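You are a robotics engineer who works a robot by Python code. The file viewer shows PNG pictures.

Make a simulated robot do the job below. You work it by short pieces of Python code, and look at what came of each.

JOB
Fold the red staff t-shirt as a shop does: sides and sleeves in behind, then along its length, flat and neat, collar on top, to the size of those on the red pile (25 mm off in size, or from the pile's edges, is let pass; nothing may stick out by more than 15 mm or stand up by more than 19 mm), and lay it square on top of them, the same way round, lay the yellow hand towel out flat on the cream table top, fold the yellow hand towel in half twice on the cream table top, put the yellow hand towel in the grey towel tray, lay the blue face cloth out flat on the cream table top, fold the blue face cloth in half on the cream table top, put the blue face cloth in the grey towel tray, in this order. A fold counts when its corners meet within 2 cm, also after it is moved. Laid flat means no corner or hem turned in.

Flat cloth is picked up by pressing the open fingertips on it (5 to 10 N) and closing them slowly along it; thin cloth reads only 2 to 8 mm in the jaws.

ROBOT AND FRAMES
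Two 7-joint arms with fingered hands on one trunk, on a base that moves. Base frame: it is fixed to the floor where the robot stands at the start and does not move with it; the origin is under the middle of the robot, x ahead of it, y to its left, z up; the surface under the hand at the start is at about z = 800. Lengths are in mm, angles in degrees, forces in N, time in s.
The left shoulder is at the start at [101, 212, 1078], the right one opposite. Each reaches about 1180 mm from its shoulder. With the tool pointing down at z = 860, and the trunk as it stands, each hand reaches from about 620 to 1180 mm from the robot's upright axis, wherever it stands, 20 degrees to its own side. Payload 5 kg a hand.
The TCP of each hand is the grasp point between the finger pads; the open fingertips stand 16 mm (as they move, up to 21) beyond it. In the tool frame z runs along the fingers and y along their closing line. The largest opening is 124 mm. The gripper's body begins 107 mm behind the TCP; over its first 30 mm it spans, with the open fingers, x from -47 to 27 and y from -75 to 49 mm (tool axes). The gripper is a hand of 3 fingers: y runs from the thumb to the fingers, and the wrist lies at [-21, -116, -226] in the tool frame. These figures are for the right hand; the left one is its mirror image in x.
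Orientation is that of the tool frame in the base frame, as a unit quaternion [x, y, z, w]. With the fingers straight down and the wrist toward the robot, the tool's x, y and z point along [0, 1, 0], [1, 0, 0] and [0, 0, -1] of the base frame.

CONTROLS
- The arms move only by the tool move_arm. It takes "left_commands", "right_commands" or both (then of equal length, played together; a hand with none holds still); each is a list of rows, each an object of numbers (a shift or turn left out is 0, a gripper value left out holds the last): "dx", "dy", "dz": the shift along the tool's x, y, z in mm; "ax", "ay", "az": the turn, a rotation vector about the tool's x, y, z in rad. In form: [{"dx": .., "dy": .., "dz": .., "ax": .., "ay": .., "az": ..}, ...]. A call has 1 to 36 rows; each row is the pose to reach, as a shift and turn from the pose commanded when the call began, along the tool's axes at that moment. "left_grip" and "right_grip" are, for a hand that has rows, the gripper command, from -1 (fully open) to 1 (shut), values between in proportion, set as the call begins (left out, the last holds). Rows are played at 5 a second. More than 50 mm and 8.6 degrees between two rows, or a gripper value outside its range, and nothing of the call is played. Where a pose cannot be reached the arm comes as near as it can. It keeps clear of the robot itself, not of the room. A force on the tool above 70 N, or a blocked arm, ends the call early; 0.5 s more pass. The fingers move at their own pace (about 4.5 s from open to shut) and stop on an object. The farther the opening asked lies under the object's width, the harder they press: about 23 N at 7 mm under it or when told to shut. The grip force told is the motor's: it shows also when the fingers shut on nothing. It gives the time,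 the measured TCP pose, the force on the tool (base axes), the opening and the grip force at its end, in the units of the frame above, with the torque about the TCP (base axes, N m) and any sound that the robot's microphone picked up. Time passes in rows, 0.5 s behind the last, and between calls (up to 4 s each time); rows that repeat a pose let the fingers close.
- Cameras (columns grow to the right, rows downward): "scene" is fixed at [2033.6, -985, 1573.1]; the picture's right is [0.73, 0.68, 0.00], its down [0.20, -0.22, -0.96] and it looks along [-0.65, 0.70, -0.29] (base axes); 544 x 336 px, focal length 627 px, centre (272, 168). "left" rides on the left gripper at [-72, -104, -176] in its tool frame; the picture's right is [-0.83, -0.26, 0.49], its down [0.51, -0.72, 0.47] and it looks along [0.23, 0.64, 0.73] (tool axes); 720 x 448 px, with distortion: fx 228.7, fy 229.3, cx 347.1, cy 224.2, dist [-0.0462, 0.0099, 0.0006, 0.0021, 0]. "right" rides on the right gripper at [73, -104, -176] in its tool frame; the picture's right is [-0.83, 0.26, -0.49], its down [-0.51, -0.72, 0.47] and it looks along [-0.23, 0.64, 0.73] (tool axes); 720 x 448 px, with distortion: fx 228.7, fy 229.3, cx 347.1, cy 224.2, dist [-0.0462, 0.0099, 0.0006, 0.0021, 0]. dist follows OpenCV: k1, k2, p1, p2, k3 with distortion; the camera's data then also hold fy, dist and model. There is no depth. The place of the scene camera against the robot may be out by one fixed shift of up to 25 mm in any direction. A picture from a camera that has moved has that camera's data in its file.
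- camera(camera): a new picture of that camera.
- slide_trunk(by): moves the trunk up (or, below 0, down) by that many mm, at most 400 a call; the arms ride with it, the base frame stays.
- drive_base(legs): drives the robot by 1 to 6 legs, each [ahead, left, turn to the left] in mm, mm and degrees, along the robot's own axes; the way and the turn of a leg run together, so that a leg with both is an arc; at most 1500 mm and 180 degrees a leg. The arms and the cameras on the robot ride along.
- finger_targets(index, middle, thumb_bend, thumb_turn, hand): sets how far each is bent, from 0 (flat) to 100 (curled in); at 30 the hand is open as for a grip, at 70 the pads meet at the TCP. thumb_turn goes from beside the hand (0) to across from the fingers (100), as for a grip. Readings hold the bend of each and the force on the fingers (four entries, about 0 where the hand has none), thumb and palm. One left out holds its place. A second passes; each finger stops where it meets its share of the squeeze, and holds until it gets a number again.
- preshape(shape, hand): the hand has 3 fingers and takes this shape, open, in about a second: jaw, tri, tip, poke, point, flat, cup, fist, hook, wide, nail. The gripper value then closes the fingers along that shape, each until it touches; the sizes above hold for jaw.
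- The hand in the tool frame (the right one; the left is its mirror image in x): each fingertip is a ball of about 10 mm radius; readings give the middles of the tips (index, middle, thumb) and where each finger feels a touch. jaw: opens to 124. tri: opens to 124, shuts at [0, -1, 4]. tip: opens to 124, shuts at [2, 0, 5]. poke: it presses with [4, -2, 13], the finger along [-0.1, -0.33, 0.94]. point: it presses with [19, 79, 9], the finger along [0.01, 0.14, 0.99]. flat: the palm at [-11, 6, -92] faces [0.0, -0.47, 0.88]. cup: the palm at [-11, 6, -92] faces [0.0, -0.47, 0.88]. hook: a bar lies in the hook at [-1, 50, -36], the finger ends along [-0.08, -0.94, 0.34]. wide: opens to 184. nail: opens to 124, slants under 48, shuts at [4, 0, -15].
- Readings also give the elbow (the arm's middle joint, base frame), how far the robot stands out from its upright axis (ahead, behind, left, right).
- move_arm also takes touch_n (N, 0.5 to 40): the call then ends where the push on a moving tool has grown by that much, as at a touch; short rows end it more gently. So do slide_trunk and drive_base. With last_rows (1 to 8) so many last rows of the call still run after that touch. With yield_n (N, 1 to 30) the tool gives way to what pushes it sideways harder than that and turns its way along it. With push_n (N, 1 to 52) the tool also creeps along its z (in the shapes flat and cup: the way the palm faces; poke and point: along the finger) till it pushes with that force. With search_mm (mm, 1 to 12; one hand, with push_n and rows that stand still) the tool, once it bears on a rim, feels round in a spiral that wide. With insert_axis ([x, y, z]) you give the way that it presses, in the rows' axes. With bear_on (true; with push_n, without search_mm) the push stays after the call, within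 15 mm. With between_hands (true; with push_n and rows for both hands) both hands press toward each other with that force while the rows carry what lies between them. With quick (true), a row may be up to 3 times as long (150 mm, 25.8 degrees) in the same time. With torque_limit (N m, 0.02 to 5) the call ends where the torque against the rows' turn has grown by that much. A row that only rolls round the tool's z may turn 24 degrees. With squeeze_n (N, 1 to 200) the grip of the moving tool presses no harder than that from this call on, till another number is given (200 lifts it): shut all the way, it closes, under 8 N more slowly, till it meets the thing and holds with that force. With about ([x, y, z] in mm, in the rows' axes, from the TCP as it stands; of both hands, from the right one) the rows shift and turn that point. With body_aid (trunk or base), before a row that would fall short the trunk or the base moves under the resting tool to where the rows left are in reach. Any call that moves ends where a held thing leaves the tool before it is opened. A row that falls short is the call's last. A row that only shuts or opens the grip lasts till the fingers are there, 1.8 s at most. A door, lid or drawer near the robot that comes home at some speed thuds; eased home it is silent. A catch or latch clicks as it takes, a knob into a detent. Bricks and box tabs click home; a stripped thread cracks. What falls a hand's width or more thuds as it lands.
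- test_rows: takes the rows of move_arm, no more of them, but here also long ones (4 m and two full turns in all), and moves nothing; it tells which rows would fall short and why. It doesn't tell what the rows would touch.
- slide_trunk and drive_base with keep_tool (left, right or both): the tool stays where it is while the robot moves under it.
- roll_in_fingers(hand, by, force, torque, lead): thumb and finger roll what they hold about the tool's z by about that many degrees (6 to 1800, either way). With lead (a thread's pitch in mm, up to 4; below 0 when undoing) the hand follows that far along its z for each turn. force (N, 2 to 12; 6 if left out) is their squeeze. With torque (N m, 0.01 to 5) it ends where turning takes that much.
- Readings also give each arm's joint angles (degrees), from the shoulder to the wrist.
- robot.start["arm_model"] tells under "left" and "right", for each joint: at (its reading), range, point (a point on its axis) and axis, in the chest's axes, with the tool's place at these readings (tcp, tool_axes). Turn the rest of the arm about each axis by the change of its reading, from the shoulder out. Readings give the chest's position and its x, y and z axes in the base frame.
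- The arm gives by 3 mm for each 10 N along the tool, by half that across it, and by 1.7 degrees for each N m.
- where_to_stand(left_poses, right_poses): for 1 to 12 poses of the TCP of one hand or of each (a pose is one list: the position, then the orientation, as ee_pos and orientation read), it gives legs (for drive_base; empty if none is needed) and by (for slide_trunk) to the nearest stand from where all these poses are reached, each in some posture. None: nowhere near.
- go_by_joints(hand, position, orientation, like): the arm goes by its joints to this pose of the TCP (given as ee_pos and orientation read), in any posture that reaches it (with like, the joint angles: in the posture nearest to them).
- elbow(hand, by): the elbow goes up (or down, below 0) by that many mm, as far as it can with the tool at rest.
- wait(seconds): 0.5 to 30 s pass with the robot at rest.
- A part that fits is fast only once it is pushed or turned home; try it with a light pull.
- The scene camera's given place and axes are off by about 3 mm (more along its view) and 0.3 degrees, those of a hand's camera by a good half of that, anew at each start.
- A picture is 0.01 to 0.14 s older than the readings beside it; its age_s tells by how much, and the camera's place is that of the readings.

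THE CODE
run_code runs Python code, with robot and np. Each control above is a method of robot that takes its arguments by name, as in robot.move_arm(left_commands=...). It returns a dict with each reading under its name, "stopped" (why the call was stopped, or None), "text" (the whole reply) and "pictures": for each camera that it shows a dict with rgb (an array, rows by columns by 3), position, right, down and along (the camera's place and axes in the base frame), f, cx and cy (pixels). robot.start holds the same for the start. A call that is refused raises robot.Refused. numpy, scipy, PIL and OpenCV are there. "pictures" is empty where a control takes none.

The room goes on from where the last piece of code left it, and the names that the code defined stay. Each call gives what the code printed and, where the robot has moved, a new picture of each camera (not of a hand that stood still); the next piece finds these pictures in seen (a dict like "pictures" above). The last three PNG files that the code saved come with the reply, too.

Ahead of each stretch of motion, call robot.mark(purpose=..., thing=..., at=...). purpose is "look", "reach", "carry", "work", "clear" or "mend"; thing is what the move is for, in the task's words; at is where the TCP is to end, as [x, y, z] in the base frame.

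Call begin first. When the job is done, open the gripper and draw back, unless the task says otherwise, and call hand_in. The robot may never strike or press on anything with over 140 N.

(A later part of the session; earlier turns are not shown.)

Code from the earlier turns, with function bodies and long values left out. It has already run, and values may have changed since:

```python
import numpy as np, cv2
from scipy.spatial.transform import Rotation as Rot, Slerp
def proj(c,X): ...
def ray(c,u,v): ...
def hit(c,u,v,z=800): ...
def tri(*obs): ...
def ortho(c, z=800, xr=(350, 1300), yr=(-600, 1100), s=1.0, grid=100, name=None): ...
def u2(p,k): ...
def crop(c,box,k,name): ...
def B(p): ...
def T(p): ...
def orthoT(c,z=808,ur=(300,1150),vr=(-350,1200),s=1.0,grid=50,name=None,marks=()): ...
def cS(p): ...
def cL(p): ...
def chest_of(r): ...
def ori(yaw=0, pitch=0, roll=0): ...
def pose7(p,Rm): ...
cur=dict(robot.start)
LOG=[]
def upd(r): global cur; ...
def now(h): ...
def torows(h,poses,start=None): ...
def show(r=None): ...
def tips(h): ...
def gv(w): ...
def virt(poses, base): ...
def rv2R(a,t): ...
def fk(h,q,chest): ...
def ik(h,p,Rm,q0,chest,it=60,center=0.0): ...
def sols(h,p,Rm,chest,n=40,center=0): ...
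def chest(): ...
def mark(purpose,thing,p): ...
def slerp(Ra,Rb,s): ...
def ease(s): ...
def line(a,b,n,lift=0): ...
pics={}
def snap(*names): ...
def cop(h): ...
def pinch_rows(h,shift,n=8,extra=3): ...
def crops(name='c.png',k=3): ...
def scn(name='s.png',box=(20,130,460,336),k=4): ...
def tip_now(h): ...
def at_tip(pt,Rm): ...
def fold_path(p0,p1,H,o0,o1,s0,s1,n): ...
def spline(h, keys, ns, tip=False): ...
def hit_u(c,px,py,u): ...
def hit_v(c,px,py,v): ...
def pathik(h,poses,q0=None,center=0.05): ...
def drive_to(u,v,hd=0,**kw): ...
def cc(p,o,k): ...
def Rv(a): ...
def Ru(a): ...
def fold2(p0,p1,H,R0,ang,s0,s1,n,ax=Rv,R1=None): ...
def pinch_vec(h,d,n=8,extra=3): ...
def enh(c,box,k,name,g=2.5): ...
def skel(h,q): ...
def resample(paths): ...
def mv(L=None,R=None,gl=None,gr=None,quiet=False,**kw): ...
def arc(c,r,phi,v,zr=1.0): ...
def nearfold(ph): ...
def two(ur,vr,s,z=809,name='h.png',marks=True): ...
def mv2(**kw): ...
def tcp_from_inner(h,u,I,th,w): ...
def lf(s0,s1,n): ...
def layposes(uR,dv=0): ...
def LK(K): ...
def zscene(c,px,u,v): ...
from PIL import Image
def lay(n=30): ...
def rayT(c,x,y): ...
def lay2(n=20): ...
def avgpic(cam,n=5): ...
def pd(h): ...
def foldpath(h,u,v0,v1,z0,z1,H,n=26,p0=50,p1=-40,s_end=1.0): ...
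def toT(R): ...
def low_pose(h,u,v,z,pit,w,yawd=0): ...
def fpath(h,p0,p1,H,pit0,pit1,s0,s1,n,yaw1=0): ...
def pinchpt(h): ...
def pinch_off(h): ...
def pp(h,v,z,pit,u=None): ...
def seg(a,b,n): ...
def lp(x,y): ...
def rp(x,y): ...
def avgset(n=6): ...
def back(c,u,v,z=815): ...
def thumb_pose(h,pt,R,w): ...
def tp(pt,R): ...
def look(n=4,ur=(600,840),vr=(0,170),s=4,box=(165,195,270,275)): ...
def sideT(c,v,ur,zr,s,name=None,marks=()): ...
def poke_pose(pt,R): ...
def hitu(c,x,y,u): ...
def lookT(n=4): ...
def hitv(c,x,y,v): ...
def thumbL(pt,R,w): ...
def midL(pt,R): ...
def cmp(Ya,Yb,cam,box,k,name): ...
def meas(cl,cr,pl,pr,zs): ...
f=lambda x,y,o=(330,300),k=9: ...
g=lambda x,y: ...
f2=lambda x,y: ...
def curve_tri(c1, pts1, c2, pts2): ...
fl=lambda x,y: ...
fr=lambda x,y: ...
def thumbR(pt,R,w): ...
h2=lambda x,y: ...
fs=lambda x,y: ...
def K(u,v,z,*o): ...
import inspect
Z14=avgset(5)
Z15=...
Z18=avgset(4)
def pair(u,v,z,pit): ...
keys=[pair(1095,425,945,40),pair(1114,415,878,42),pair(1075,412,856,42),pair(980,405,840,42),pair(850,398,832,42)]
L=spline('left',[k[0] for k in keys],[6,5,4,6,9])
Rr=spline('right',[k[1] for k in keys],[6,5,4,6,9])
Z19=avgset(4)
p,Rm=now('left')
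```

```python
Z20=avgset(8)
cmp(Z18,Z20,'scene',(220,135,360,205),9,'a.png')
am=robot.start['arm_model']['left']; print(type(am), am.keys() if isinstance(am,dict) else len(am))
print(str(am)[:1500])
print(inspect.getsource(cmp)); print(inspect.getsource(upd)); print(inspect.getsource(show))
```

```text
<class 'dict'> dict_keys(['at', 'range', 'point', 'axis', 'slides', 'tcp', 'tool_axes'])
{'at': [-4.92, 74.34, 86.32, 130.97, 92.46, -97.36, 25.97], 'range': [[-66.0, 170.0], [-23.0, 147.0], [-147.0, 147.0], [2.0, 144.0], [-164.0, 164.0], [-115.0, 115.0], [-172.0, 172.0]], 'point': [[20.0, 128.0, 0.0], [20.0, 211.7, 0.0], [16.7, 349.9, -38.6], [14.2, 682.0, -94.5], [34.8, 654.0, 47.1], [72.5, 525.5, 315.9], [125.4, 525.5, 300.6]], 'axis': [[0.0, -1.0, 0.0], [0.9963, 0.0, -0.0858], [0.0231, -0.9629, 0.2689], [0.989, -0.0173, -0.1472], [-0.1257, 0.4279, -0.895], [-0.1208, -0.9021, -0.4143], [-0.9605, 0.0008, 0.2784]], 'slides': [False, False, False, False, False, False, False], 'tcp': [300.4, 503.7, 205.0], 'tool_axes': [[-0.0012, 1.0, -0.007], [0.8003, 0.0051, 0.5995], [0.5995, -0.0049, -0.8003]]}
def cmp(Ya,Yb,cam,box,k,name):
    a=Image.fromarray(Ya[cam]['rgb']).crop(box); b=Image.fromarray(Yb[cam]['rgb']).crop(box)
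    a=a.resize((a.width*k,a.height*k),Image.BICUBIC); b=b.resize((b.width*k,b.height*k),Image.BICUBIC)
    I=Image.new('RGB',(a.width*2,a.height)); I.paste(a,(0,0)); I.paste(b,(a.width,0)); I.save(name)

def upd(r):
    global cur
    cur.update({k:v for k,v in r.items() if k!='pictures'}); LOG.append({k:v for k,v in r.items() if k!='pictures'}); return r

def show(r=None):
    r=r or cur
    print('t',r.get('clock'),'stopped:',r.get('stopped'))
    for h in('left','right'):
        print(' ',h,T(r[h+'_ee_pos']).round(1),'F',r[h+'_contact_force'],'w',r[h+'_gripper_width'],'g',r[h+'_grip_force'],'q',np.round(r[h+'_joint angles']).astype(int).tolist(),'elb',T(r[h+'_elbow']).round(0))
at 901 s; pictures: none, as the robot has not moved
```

```python
def vcmp(Ys,cam,box,k,name):
    ims=[Image.fromarray(Y[cam]['rgb']).crop(box) for Y in Ys]; ims=[a.resize((a.width*k,a.height*k),Image.BICUBIC) for a in ims]
    I=Image.new('RGB',(ims[0].width,sum(a.height for a in ims))); y=0
    for a in ims: I.paste(a,(0,y)); y+=a.height
    I.save(name)
vcmp([Z14,Z18,Z20],'scene',(222,142,358,202),8,'c.png')
def fk(h,q,chp=None,cha=None):
    am=robot.start['arm_model'][h]; P=[np.array(x,float) for x in am['point']]+[np.array(am['tcp'],float)]; A=[np.array(x,float) for x in am['axis']]; Tt=np.array(am['tool_axes'],float)
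    for i in range(7):
        Rr=Rot.from_rotvec(A[i]/np.linalg.norm(A[i])*np.radians(q[i]-am['at'][i])).as_matrix()
        for j in range(i+1,8): P[j]=P[i]+Rr@(P[j]-P[i])
        for j in range(i+1,7): A[j]=Rr@A[j]
        Tt=Tt@Rr.T
    chp=np.array(cur['chest position'] if chp is None else chp); cha=np.array(cur['chest axes'] if cha is None else cha)
    return np.array([T(chp+cha.T@p) for p in P])
print(fk('left',cur['left_joint angles']).round(0))
for l in LOG[-3:]: print(l['clock'],l['chest position'],l['robot x, y, heading'],l['trunk travel left (down, up)'],T(l['left_elbow']).round(0))
print([ (l['clock'],x) for l in LOG for x in l['text'].split('\n') if 'leant' in x or 'struck' in x or 'bump' in x])
```

```text
[[  73.  616. 1276.]
 [  73.  700. 1277.]
 [ 161.  738. 1170.]
 [ 382.  797.  923.]
 [ 469.  681.  906.]
 [ 606.  414.  928.]
 [ 660.  414.  918.]
 [ 843.  391.  841.]]
886.8 [2.7, 498.3, 1282.7] [-40.5, 495.6, 7.4] [-466.0, 97.0] [ 449.  857. 1002.]
890.7 [4.2, 498.4, 1282.7] [-40.5, 495.7, 7.4] [-466.0, 97.0] [ 486.  800. 1030.]
899.4 [-6.8, 491.1, 1283.6] [-39.9, 493.0, 6.8] [-466.0, 97.0] [391. 801. 919.]
[(899.4, 'the left forearm leant on something, up to 134 N')]
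at 901 s; pictures: c.png
```

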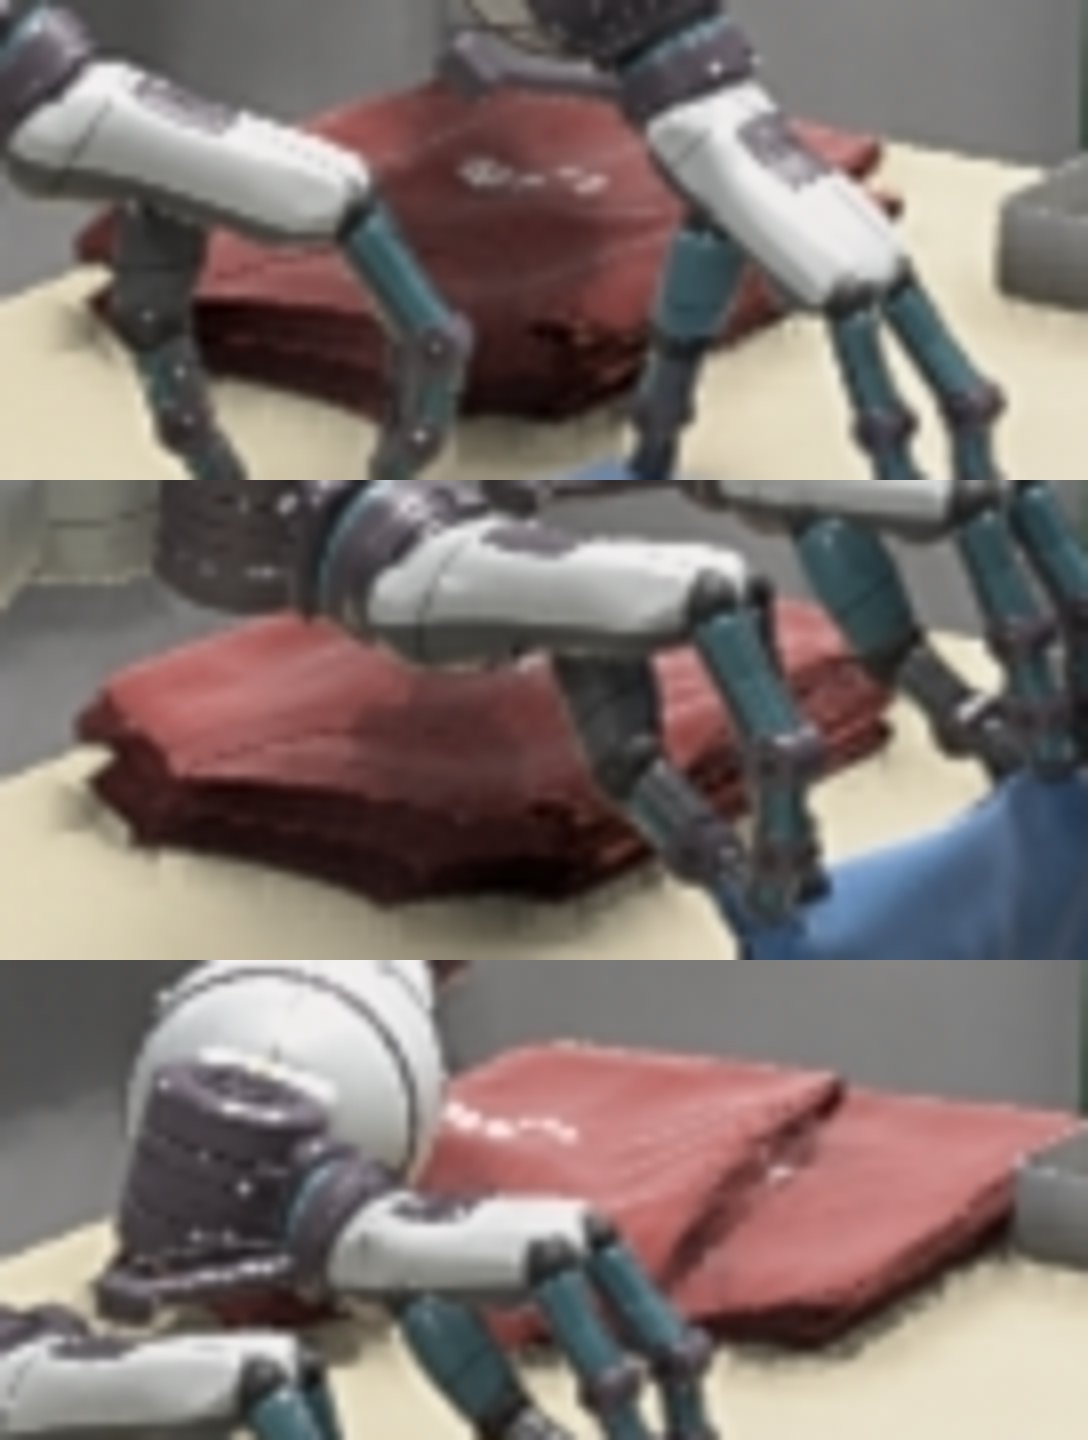

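```python
crop(Z20['scene'],(200,110,450,260),5,'b.png')
a=orthoT(Z20['scene'],840,(330,950),(400,1100),1.1); b=orthoT(Z18['scene'],840,(330,950),(400,1100),1.1)
I=Image.new('RGB',(a.width*2,a.height)); I.paste(b,(0,0)); I.paste(a,(a.width,0)); I.save('a.png')
Image.fromarray(Z20['left']['rgb']).save('c.png')
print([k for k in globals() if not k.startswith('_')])
```

```text
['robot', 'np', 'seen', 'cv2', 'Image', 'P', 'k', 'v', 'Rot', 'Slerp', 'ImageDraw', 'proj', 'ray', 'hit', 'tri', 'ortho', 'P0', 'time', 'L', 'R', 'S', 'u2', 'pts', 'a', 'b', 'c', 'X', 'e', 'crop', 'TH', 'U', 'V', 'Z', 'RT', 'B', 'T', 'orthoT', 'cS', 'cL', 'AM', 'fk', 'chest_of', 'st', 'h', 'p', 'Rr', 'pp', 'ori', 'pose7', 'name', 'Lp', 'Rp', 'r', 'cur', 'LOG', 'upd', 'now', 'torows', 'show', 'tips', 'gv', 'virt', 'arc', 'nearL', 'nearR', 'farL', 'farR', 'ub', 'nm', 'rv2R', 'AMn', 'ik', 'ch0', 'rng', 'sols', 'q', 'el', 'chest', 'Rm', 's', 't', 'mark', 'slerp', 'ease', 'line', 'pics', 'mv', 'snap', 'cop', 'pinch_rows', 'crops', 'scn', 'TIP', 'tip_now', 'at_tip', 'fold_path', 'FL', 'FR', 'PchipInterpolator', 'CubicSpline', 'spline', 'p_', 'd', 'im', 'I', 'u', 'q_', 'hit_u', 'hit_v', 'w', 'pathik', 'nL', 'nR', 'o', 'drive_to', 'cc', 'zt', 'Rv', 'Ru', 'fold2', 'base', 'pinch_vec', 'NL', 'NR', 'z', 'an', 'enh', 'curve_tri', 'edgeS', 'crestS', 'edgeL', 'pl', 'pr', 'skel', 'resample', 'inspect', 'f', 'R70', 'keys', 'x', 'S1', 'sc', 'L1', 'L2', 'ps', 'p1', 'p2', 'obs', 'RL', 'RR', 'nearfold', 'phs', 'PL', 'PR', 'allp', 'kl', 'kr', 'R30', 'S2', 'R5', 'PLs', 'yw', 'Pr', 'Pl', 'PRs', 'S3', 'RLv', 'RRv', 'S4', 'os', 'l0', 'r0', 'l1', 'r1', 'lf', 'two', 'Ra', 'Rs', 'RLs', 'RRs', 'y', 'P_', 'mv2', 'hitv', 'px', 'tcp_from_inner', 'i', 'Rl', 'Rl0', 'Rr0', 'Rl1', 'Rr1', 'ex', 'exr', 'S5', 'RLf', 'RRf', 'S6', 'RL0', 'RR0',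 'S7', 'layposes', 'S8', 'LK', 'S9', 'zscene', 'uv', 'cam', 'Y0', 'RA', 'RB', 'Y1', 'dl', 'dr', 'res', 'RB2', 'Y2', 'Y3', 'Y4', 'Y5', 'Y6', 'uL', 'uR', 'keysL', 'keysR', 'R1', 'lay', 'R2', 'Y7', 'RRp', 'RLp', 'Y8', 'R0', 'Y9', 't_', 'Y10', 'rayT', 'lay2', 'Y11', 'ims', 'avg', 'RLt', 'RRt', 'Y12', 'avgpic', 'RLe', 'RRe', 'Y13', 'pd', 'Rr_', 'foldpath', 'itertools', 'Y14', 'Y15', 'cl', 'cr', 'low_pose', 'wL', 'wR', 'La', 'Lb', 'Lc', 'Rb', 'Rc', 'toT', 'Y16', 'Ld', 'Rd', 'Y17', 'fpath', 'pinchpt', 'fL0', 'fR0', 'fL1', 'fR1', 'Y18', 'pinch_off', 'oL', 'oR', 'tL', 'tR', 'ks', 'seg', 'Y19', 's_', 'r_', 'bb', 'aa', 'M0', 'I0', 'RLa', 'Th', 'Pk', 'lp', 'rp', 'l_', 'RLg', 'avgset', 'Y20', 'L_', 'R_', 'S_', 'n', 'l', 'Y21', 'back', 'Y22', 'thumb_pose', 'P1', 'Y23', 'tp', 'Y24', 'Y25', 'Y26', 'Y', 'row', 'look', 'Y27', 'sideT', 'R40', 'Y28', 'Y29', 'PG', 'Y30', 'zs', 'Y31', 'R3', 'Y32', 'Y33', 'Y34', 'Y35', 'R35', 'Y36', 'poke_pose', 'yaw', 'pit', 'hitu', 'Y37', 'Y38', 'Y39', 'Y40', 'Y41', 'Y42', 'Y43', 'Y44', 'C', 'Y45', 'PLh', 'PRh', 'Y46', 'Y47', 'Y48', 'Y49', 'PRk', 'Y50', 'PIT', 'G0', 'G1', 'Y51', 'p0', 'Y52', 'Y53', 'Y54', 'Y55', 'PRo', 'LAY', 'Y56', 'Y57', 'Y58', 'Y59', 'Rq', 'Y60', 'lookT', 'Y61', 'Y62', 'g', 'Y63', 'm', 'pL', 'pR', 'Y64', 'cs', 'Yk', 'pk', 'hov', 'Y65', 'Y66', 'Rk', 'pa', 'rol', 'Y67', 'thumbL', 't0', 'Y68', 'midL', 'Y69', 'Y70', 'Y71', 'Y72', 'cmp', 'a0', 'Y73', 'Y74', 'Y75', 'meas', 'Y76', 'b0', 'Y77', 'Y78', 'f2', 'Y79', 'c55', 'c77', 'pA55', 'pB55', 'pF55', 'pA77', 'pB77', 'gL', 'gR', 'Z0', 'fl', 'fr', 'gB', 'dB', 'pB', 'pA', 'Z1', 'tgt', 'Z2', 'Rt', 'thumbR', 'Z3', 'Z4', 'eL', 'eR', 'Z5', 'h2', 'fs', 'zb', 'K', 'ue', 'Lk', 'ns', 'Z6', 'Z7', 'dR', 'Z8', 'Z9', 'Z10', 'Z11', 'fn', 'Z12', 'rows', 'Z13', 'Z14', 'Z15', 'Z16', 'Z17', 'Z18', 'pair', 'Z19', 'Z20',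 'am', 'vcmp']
at 901 s; pictures: b.png, a.png, c.png
```

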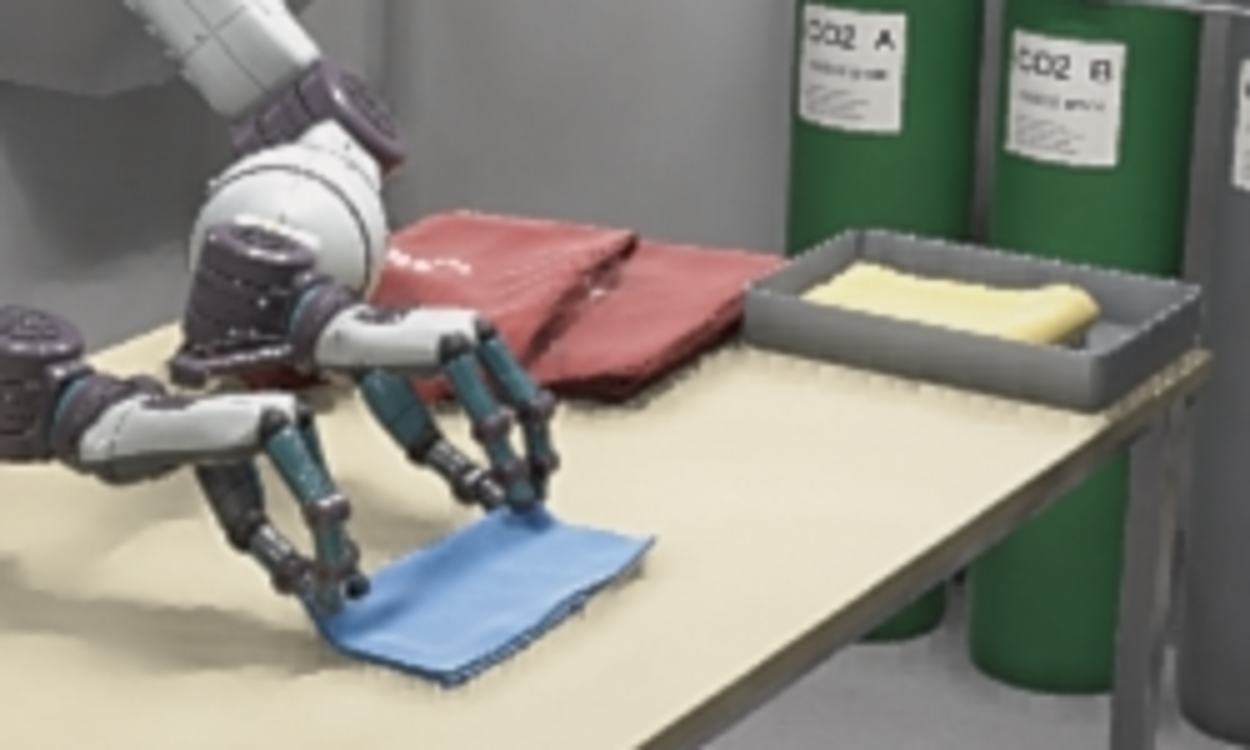

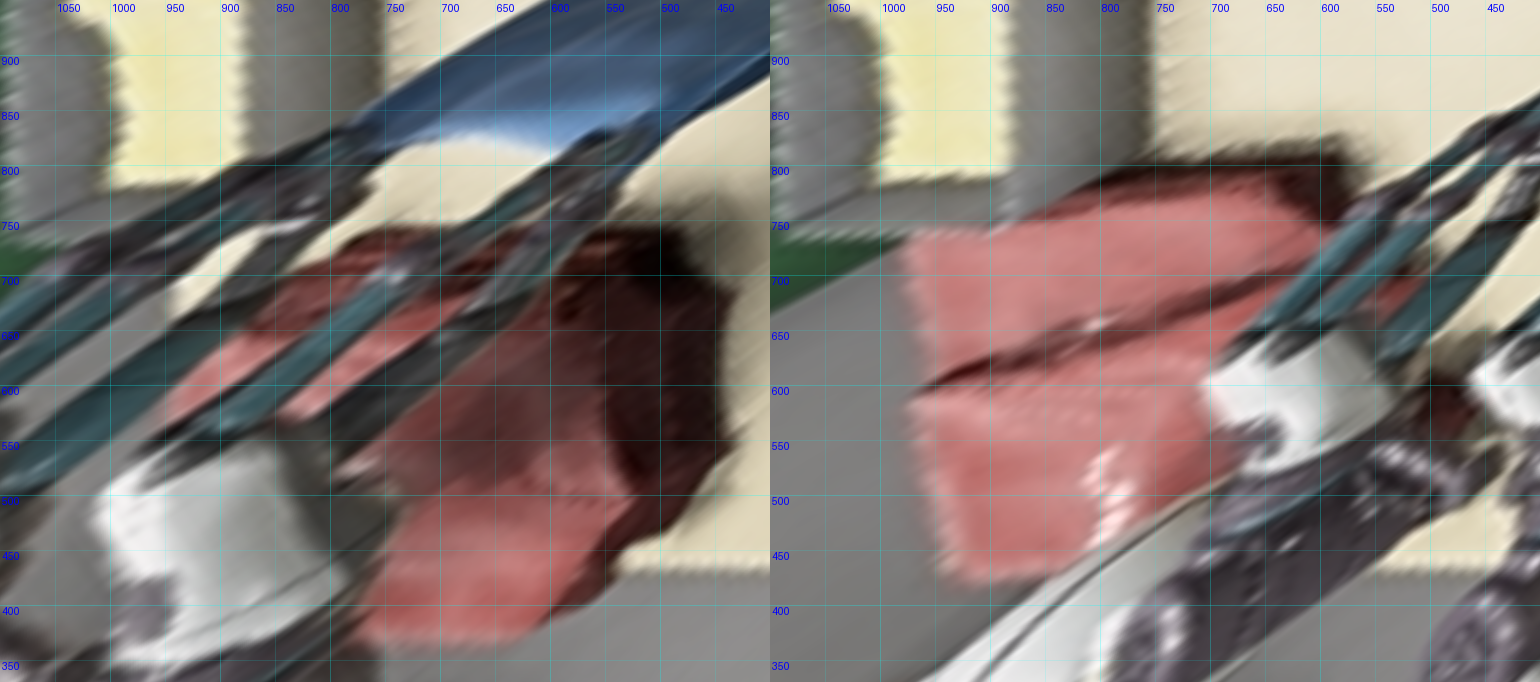

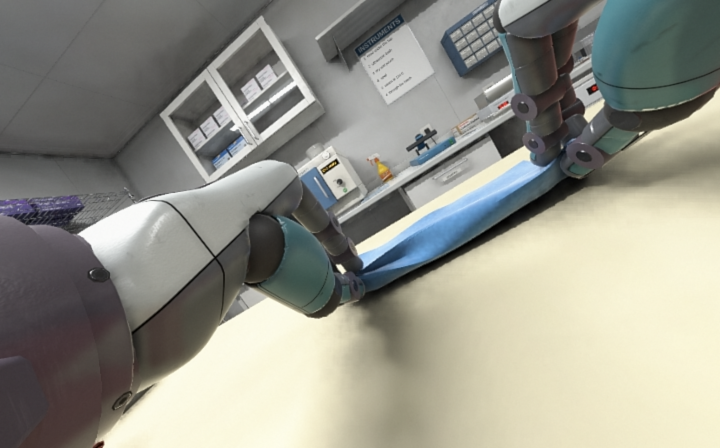

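```python
_show0=show
def show(r=None):
    r=r or cur; _show0(r)
    for l in r.get('text','').split('\n'):
        if any(w in l for w in('leant','struck','bump','sound','thud','touch')): print('  >>',l)
mark('mend','red pile',now('left')[0]+[0,0,55])
r=upd(robot.slide_trunk(by=55)); show(r)
print(fk('left',cur['left_joint angles']).round(0), cur['trunk travel left (down, up)'],cur['robot x, y, heading'],pd('left'),pd('right'))
Z21=avgset(5); pics.update(Z21)
crop(Z21['scene'],(200,110,450,260),5,'b.png')
```

```text
t 902.8 stopped: None
  left [850.4 397.4 887.9] F [1.2, -0.7, -0.9] w 0.0 g 13.9 q [35, -5, -30, 86, -47, -41, 51] elb [241. 646. 896.]
  right [848.6 194.7 887.4] F [0.6, -0.8, 1.0] w 0.0 g 14.3 q [30, 33, -20, 96, -13, -28, 49] elb [192.  35. 947.]
  >> the left forearm leant on something, up to 141 N
[[  59.  622. 1337.]
 [  59.  705. 1337.]
 [ 105.  693. 1201.]
 [ 241.  646.  896.]
 [ 367.  572.  899.]
 [ 613.  420.  977.]
 [ 667.  420.  966.]
 [ 851.  398.  887.]] [-521.0, 42.0] [-39.4, 493.5, 6.9] [23.  23.5] [22.3 26.1]
at 903 s; pictures: scene, right, left, b.png
```

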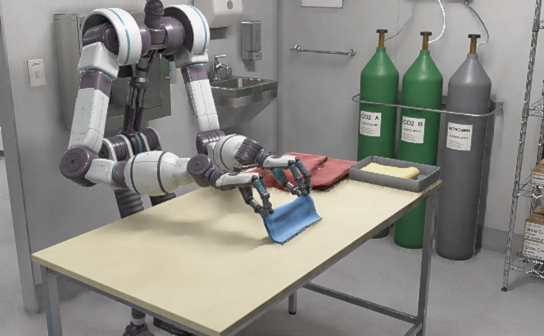

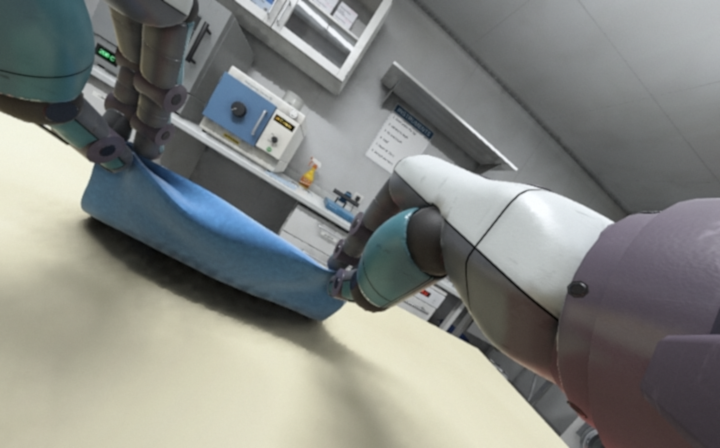

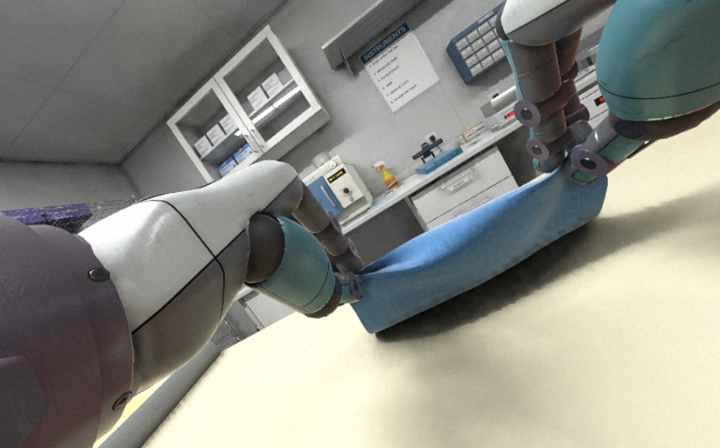

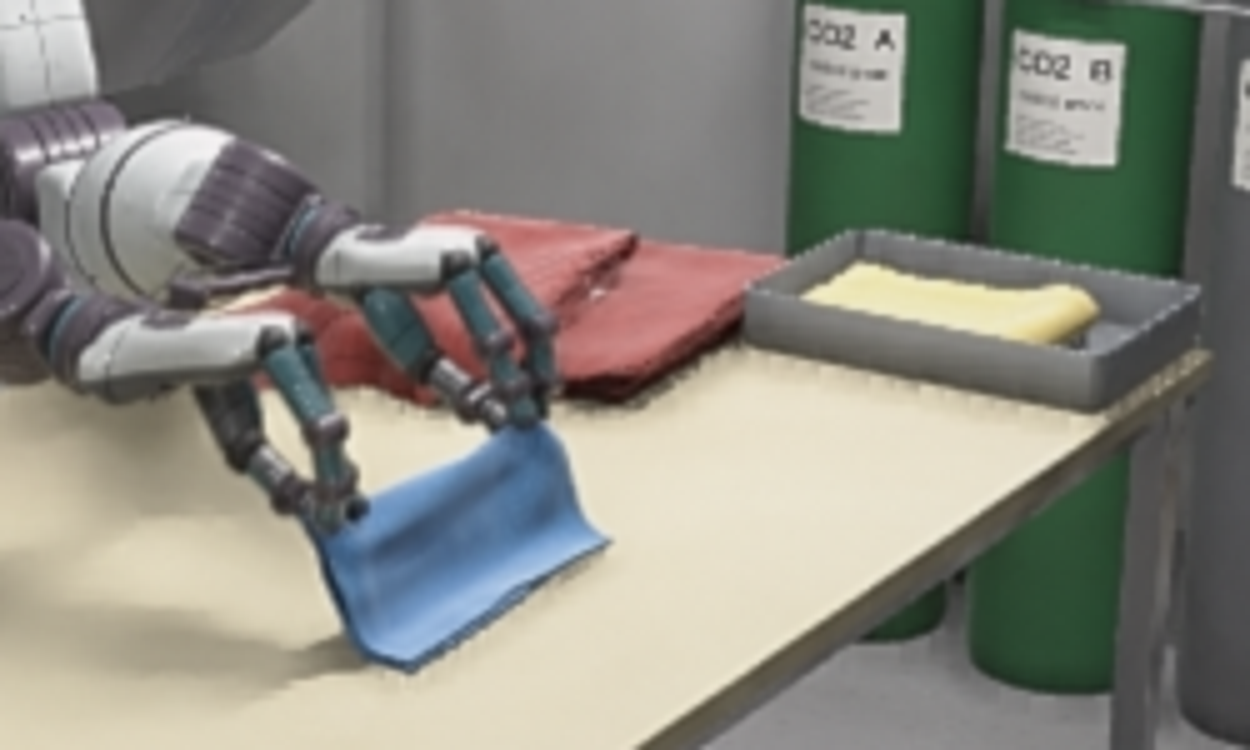

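```python
def armclear(h):
    Pj=fk(h,cur[h+'_joint angles']); E,W=Pj[3],Pj[5]
    return [(np.round(E+(W-E)*s)[:2].tolist(),round((E+(W-E)*s)[2]-r_)) for s,r_ in((0,60),(0.35,72),(0.55,72),(0.72,65),(1,55))]
keys=[pair(848,390,890,29),pair(832,200,888,26)]
L=spline('left',[k[0] for k in keys],[4,11]); Rr=spline('right',[k[1] for k in keys],[4,11])
t=robot.test_rows(left_commands=torows('left',L),right_commands=torows('right',Rr))['text']; print(t[:60])
assert t.startswith('every')
mark('mend','blue face cloth',L[-1][0])
mv2(L=L,R=Rr)
print(armclear('left')); print(armclear('right')); print(pd('left'),pd('right'))
Z22=avgset(5); pics.update(Z22)
crop(Z22['scene'],(180,110,430,280),5,'b.png')
```

```text
every row is in reach
left fingertips at the last pose, as n
t 906.6 stopped: None
  left [831.8 200.6 886.9] F [0.4, -0.9, -1.3] w 0.0 g 14.4 q [67, -7, -72, 68, -14, -71, 77] elb [ 431.  617. 1046.]
  right [830.6  -1.3 887.2] F [0.2, -0.2, 0.2] w 0.0 g 14.1 q [39, 57, -32, 89, 27, -26, 37] elb [ 196. -109. 1095.]
[([431.0, 617.0], 986), ([501.0, 479.0], 972), ([540.0, 399.0], 971), ([574.0, 332.0], 977), ([630.0, 221.0], 985)]
[([196.0, -109.0], 1035), ([347.0, -79.0], 1003), ([433.0, -62.0], 992), ([506.0, -47.0], 989), ([627.0, -22.0], 983)]
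[22.4 22.6] [22.3 26.1]
at 907 s; pictures: scene, right, left, b.png
```

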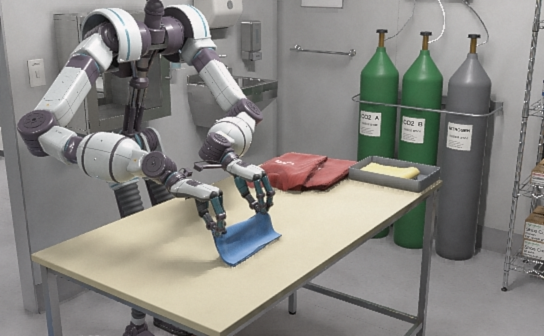

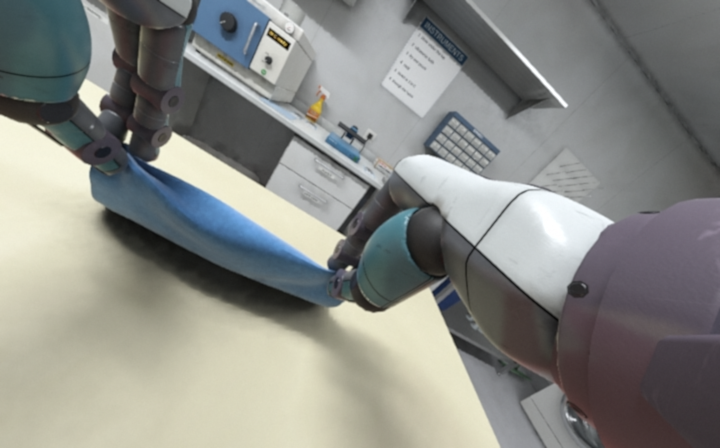

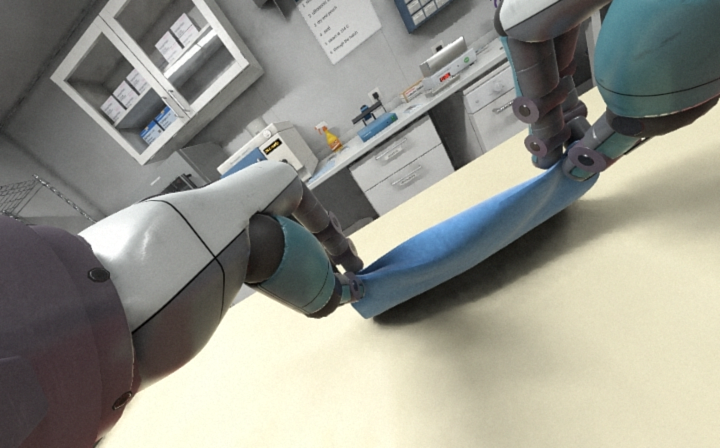

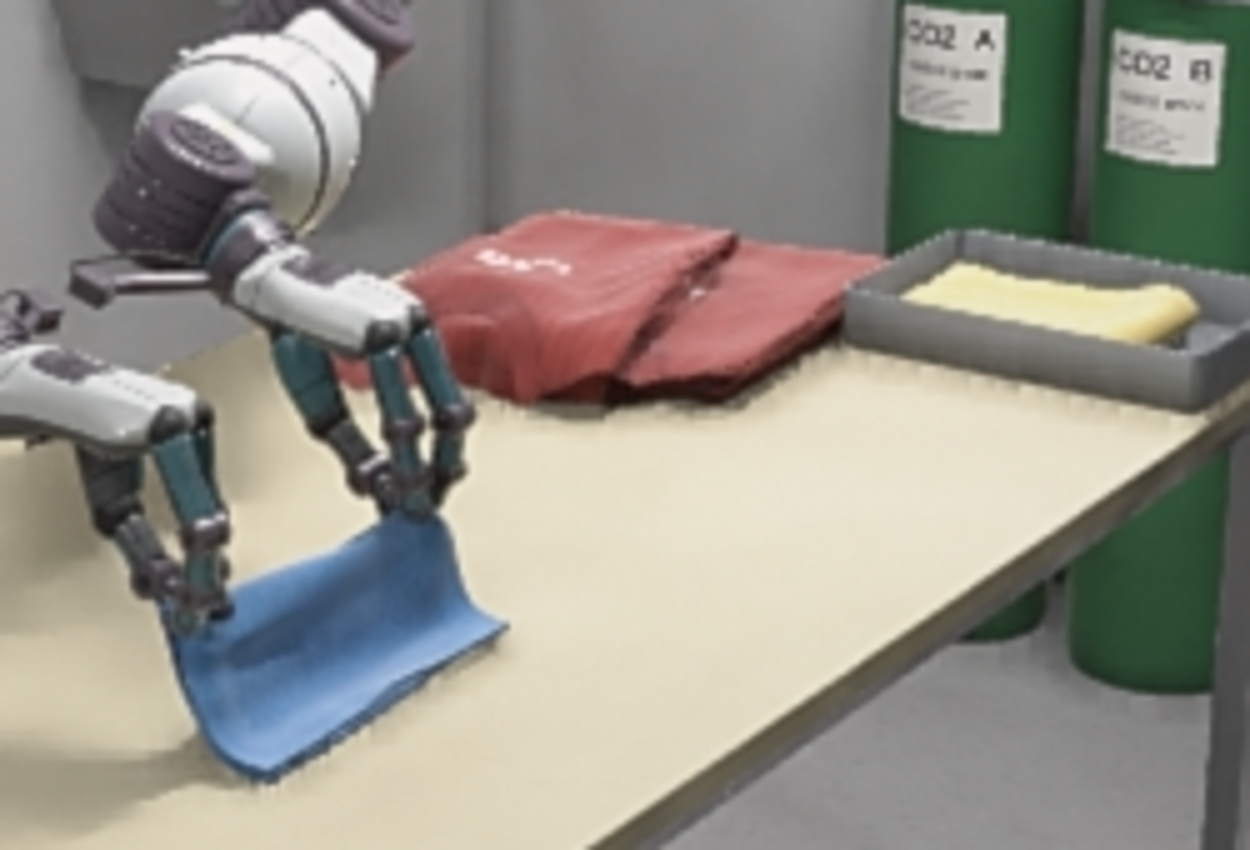

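```python
mark('mend','blue face cloth',now('left')[0])
r=upd(robot.elbow(hand='left',by=60)); show(r); print(armclear('left'))
keys=[pair(795,200,852,30),pair(765,200,833,33)]
L=spline('left',[k[0] for k in keys],[4,4]); Rr=spline('right',[k[1] for k in keys],[4,4])
t=robot.test_rows(left_commands=torows('left',L),right_commands=torows('right',Rr))['text']; print(t[:60])
assert t.startswith('every')
mark('work','blue face cloth',L[-1][0])
mv2(L=L,R=Rr)
print(armclear('left')); print(armclear('right')); print(pd('left'),pd('right'),tips('left').round(1),tips('right').round(1))
Z23=avgset(5); pics.update(Z23)
crop(Z23['scene'],(150,130,400,290),5,'b.png')
```

```text
t 907.6 stopped: None
  left [832.5 200.2 887.6] F [0.9, -1.0, -1.1] w 0.0 g 13.9 q [77, -5, -88, 68, -2, -72, 88] elb [ 474.  630. 1107.]
  right [830.3  -1.4 887.6] F [0.1, -0.6, 0.3] w 0.0 g 13.9 q [39, 57, -32, 89, 27, -26, 37] elb [ 196. -109. 1095.]
[([474.0, 630.0], 1047), ([528.0, 487.0], 1012), ([559.0, 405.0], 998), ([586.0, 336.0], 993), ([629.0, 221.0], 984)]
every row is in reach
left fingertips at the last pose, as n
t 909.7 stopped: None
  left [764.2 200.6 832.6] F [1.1, -1.2, -1.0] w 0.0 g 14.2 q [69, -3, -91, 73, -17, -77, 95] elb [ 439.  644. 1050.]
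  right [762.3  -2.1 833. ] F [0.0, -0.2, 0.3] w 0.0 g 14.2 q [20, 52, -16, 93, 11, -18, 44] elb [ 113.  -90. 1039.]
[([439.0, 644.0], 990), ([476.0, 497.0], 947), ([497.0, 413.0], 929), ([516.0, 342.0], 920), ([545.0, 224.0], 905)]
[([113.0, -90.0], 979), ([264.0, -67.0], 940), ([350.0, -53.0], 924), ([423.0, -42.0], 918), ([544.0, -23.0], 906)]
[22.4 22.6] [22.3 26.1] [[774.7 192.4 831.8]
 [769.  215.4 831.1]
 [755.7 199.4 822.1]] [[769.7   6.7 831.7]
 [770.2 -17.1 831.9]
 [751.8  -1.7 821.4]]
at 910 s; pictures: scene, right, left, b.png
```

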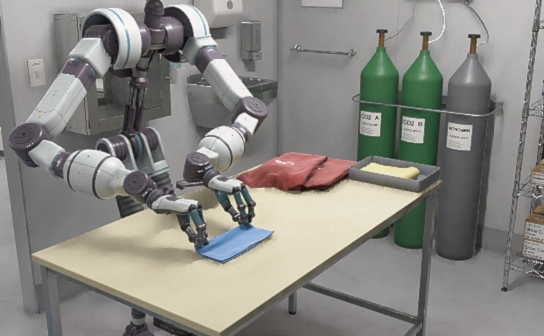

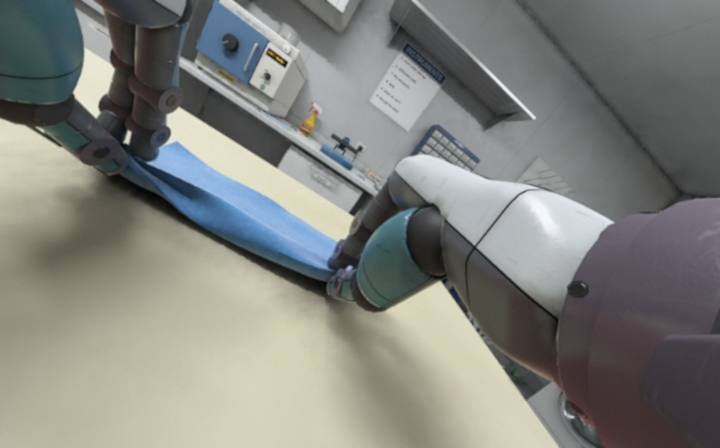

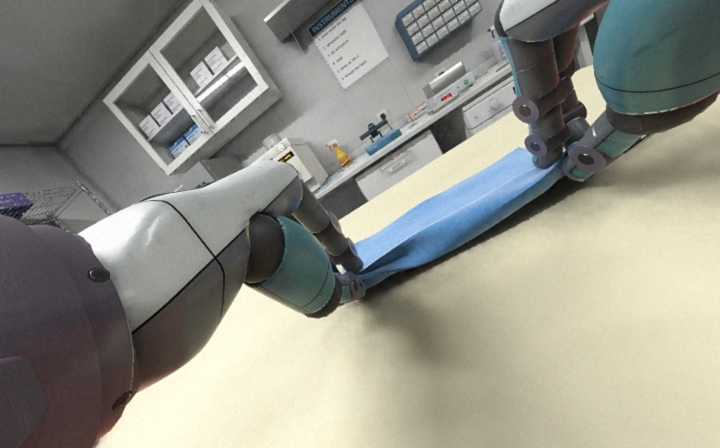

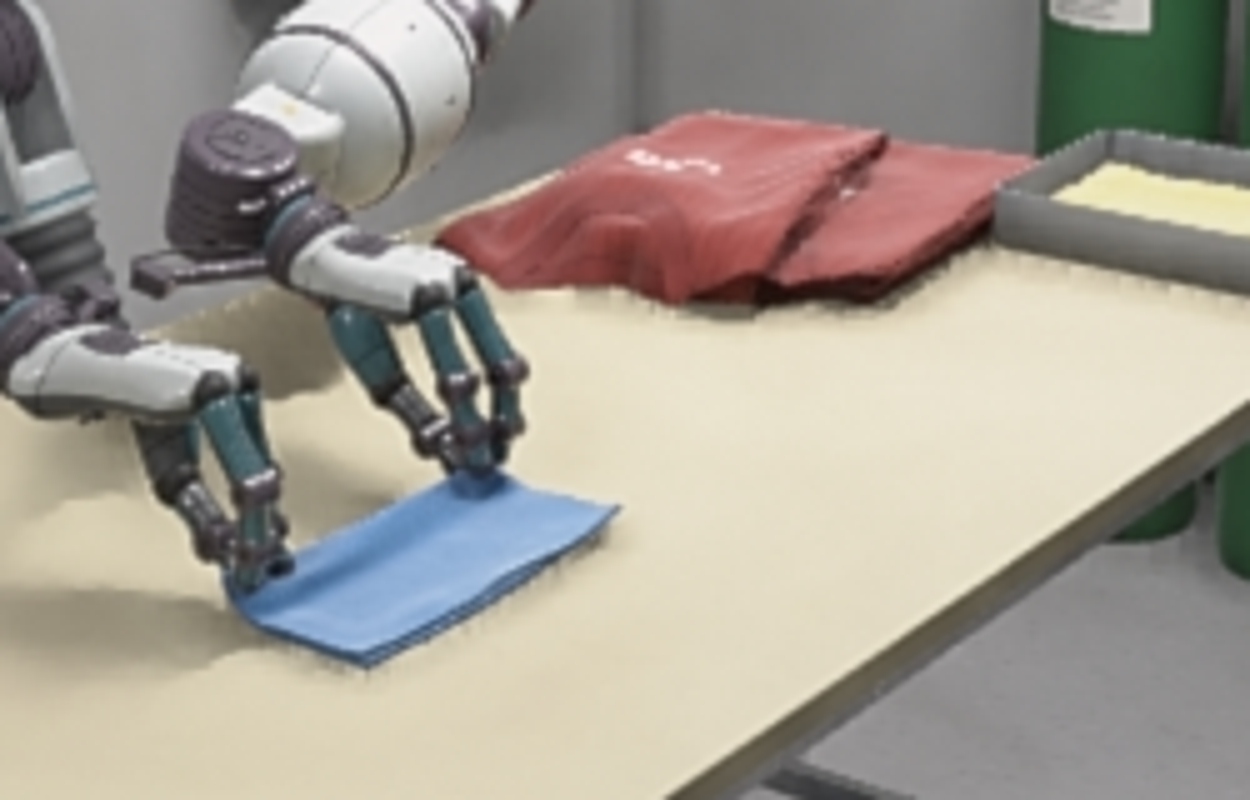

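```python
pl,Rl=now('left'); pr,Rr0=now('right')
d=toT(Rl)[:,1]*13.5+np.array([0,0,-3.])
L=pinch_vec('left',d,5,2); Rr=pinch_vec('right',d,5,2)
mark('clear','blue face cloth',L[-1][0])
r=mv(L=L,R=Rr,gl=gv(29),gr=gv(29))
pl,Rl=now('left'); pr,Rr0=now('right')
L=spline('left',[(pl+[-50,0,4],Rl),(pl+[-72,0,40],ori(0,24)),(pl+[-45,0,95],ori(0,8))],[5,4,5])
Rr=spline('right',[(pr+[-50,0,4],Rr0),(pr+[-72,0,40],ori(0,24)),(pr+[-45,0,95],ori(0,8))],[5,4,5])
t=robot.test_rows(left_commands=torows('left',L),right_commands=torows('right',Rr))['text']; print(t[:60])
assert t.startswith('every')
mark('clear','blue face cloth',L[-1][0])
r=mv(L=L,R=Rr)
print(armclear('left')); print(armclear('right'))
Z24=avgset(5); pics.update(Z24)
crop(Z24['scene'],(150,130,400,290),5,'b.png')
two((690,930),(-70,270),2.3,z=810,name='h.png')
```

```text
t 911.5 stopped: None
  left [775.1 200.4 836.9] F [0.8, -0.3, -0.9] w 25.5 g 2.6 q [70, -3, -91, 72, -17, -76, 95] elb [ 441.  642. 1054.]
  right [773.5  -3.1 837.5] F [0.2, -0.9, 0.3] w 28.3 g 0.0 q [22, 53, -18, 92, 12, -18, 43] elb [ 123.  -91. 1042.]
every row is in reach
left fingertips at the last pose, as n
t 914.8 stopped: None
  left [730.2 200.3 932.2] F [0.1, -0.5, -1.1] w 28.1 g 0.1 q [79, -2, -83, 82, 18, -87, 81] elb [ 487.  654. 1126.]
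  right [728.2  -2.6 932.8] F [0.0, -0.2, 0.6] w 28.3 g 0.1 q [38, 69, -30, 102, 48, -47, 31] elb [ 160. -156. 1170.]
[([487.0, 654.0], 1066), ([520.0, 503.0], 1058), ([540.0, 416.0], 1061), ([556.0, 343.0], 1070), ([583.0, 222.0], 1083)]
[([159.0, -156.0], 1111), ([307.0, -110.0], 1088), ([391.0, -84.0], 1081), ([463.0, -61.0], 1083), ([581.0, -24.0], 1084)]
at 915 s; pictures: scene, right, left, b.png, h.png
```

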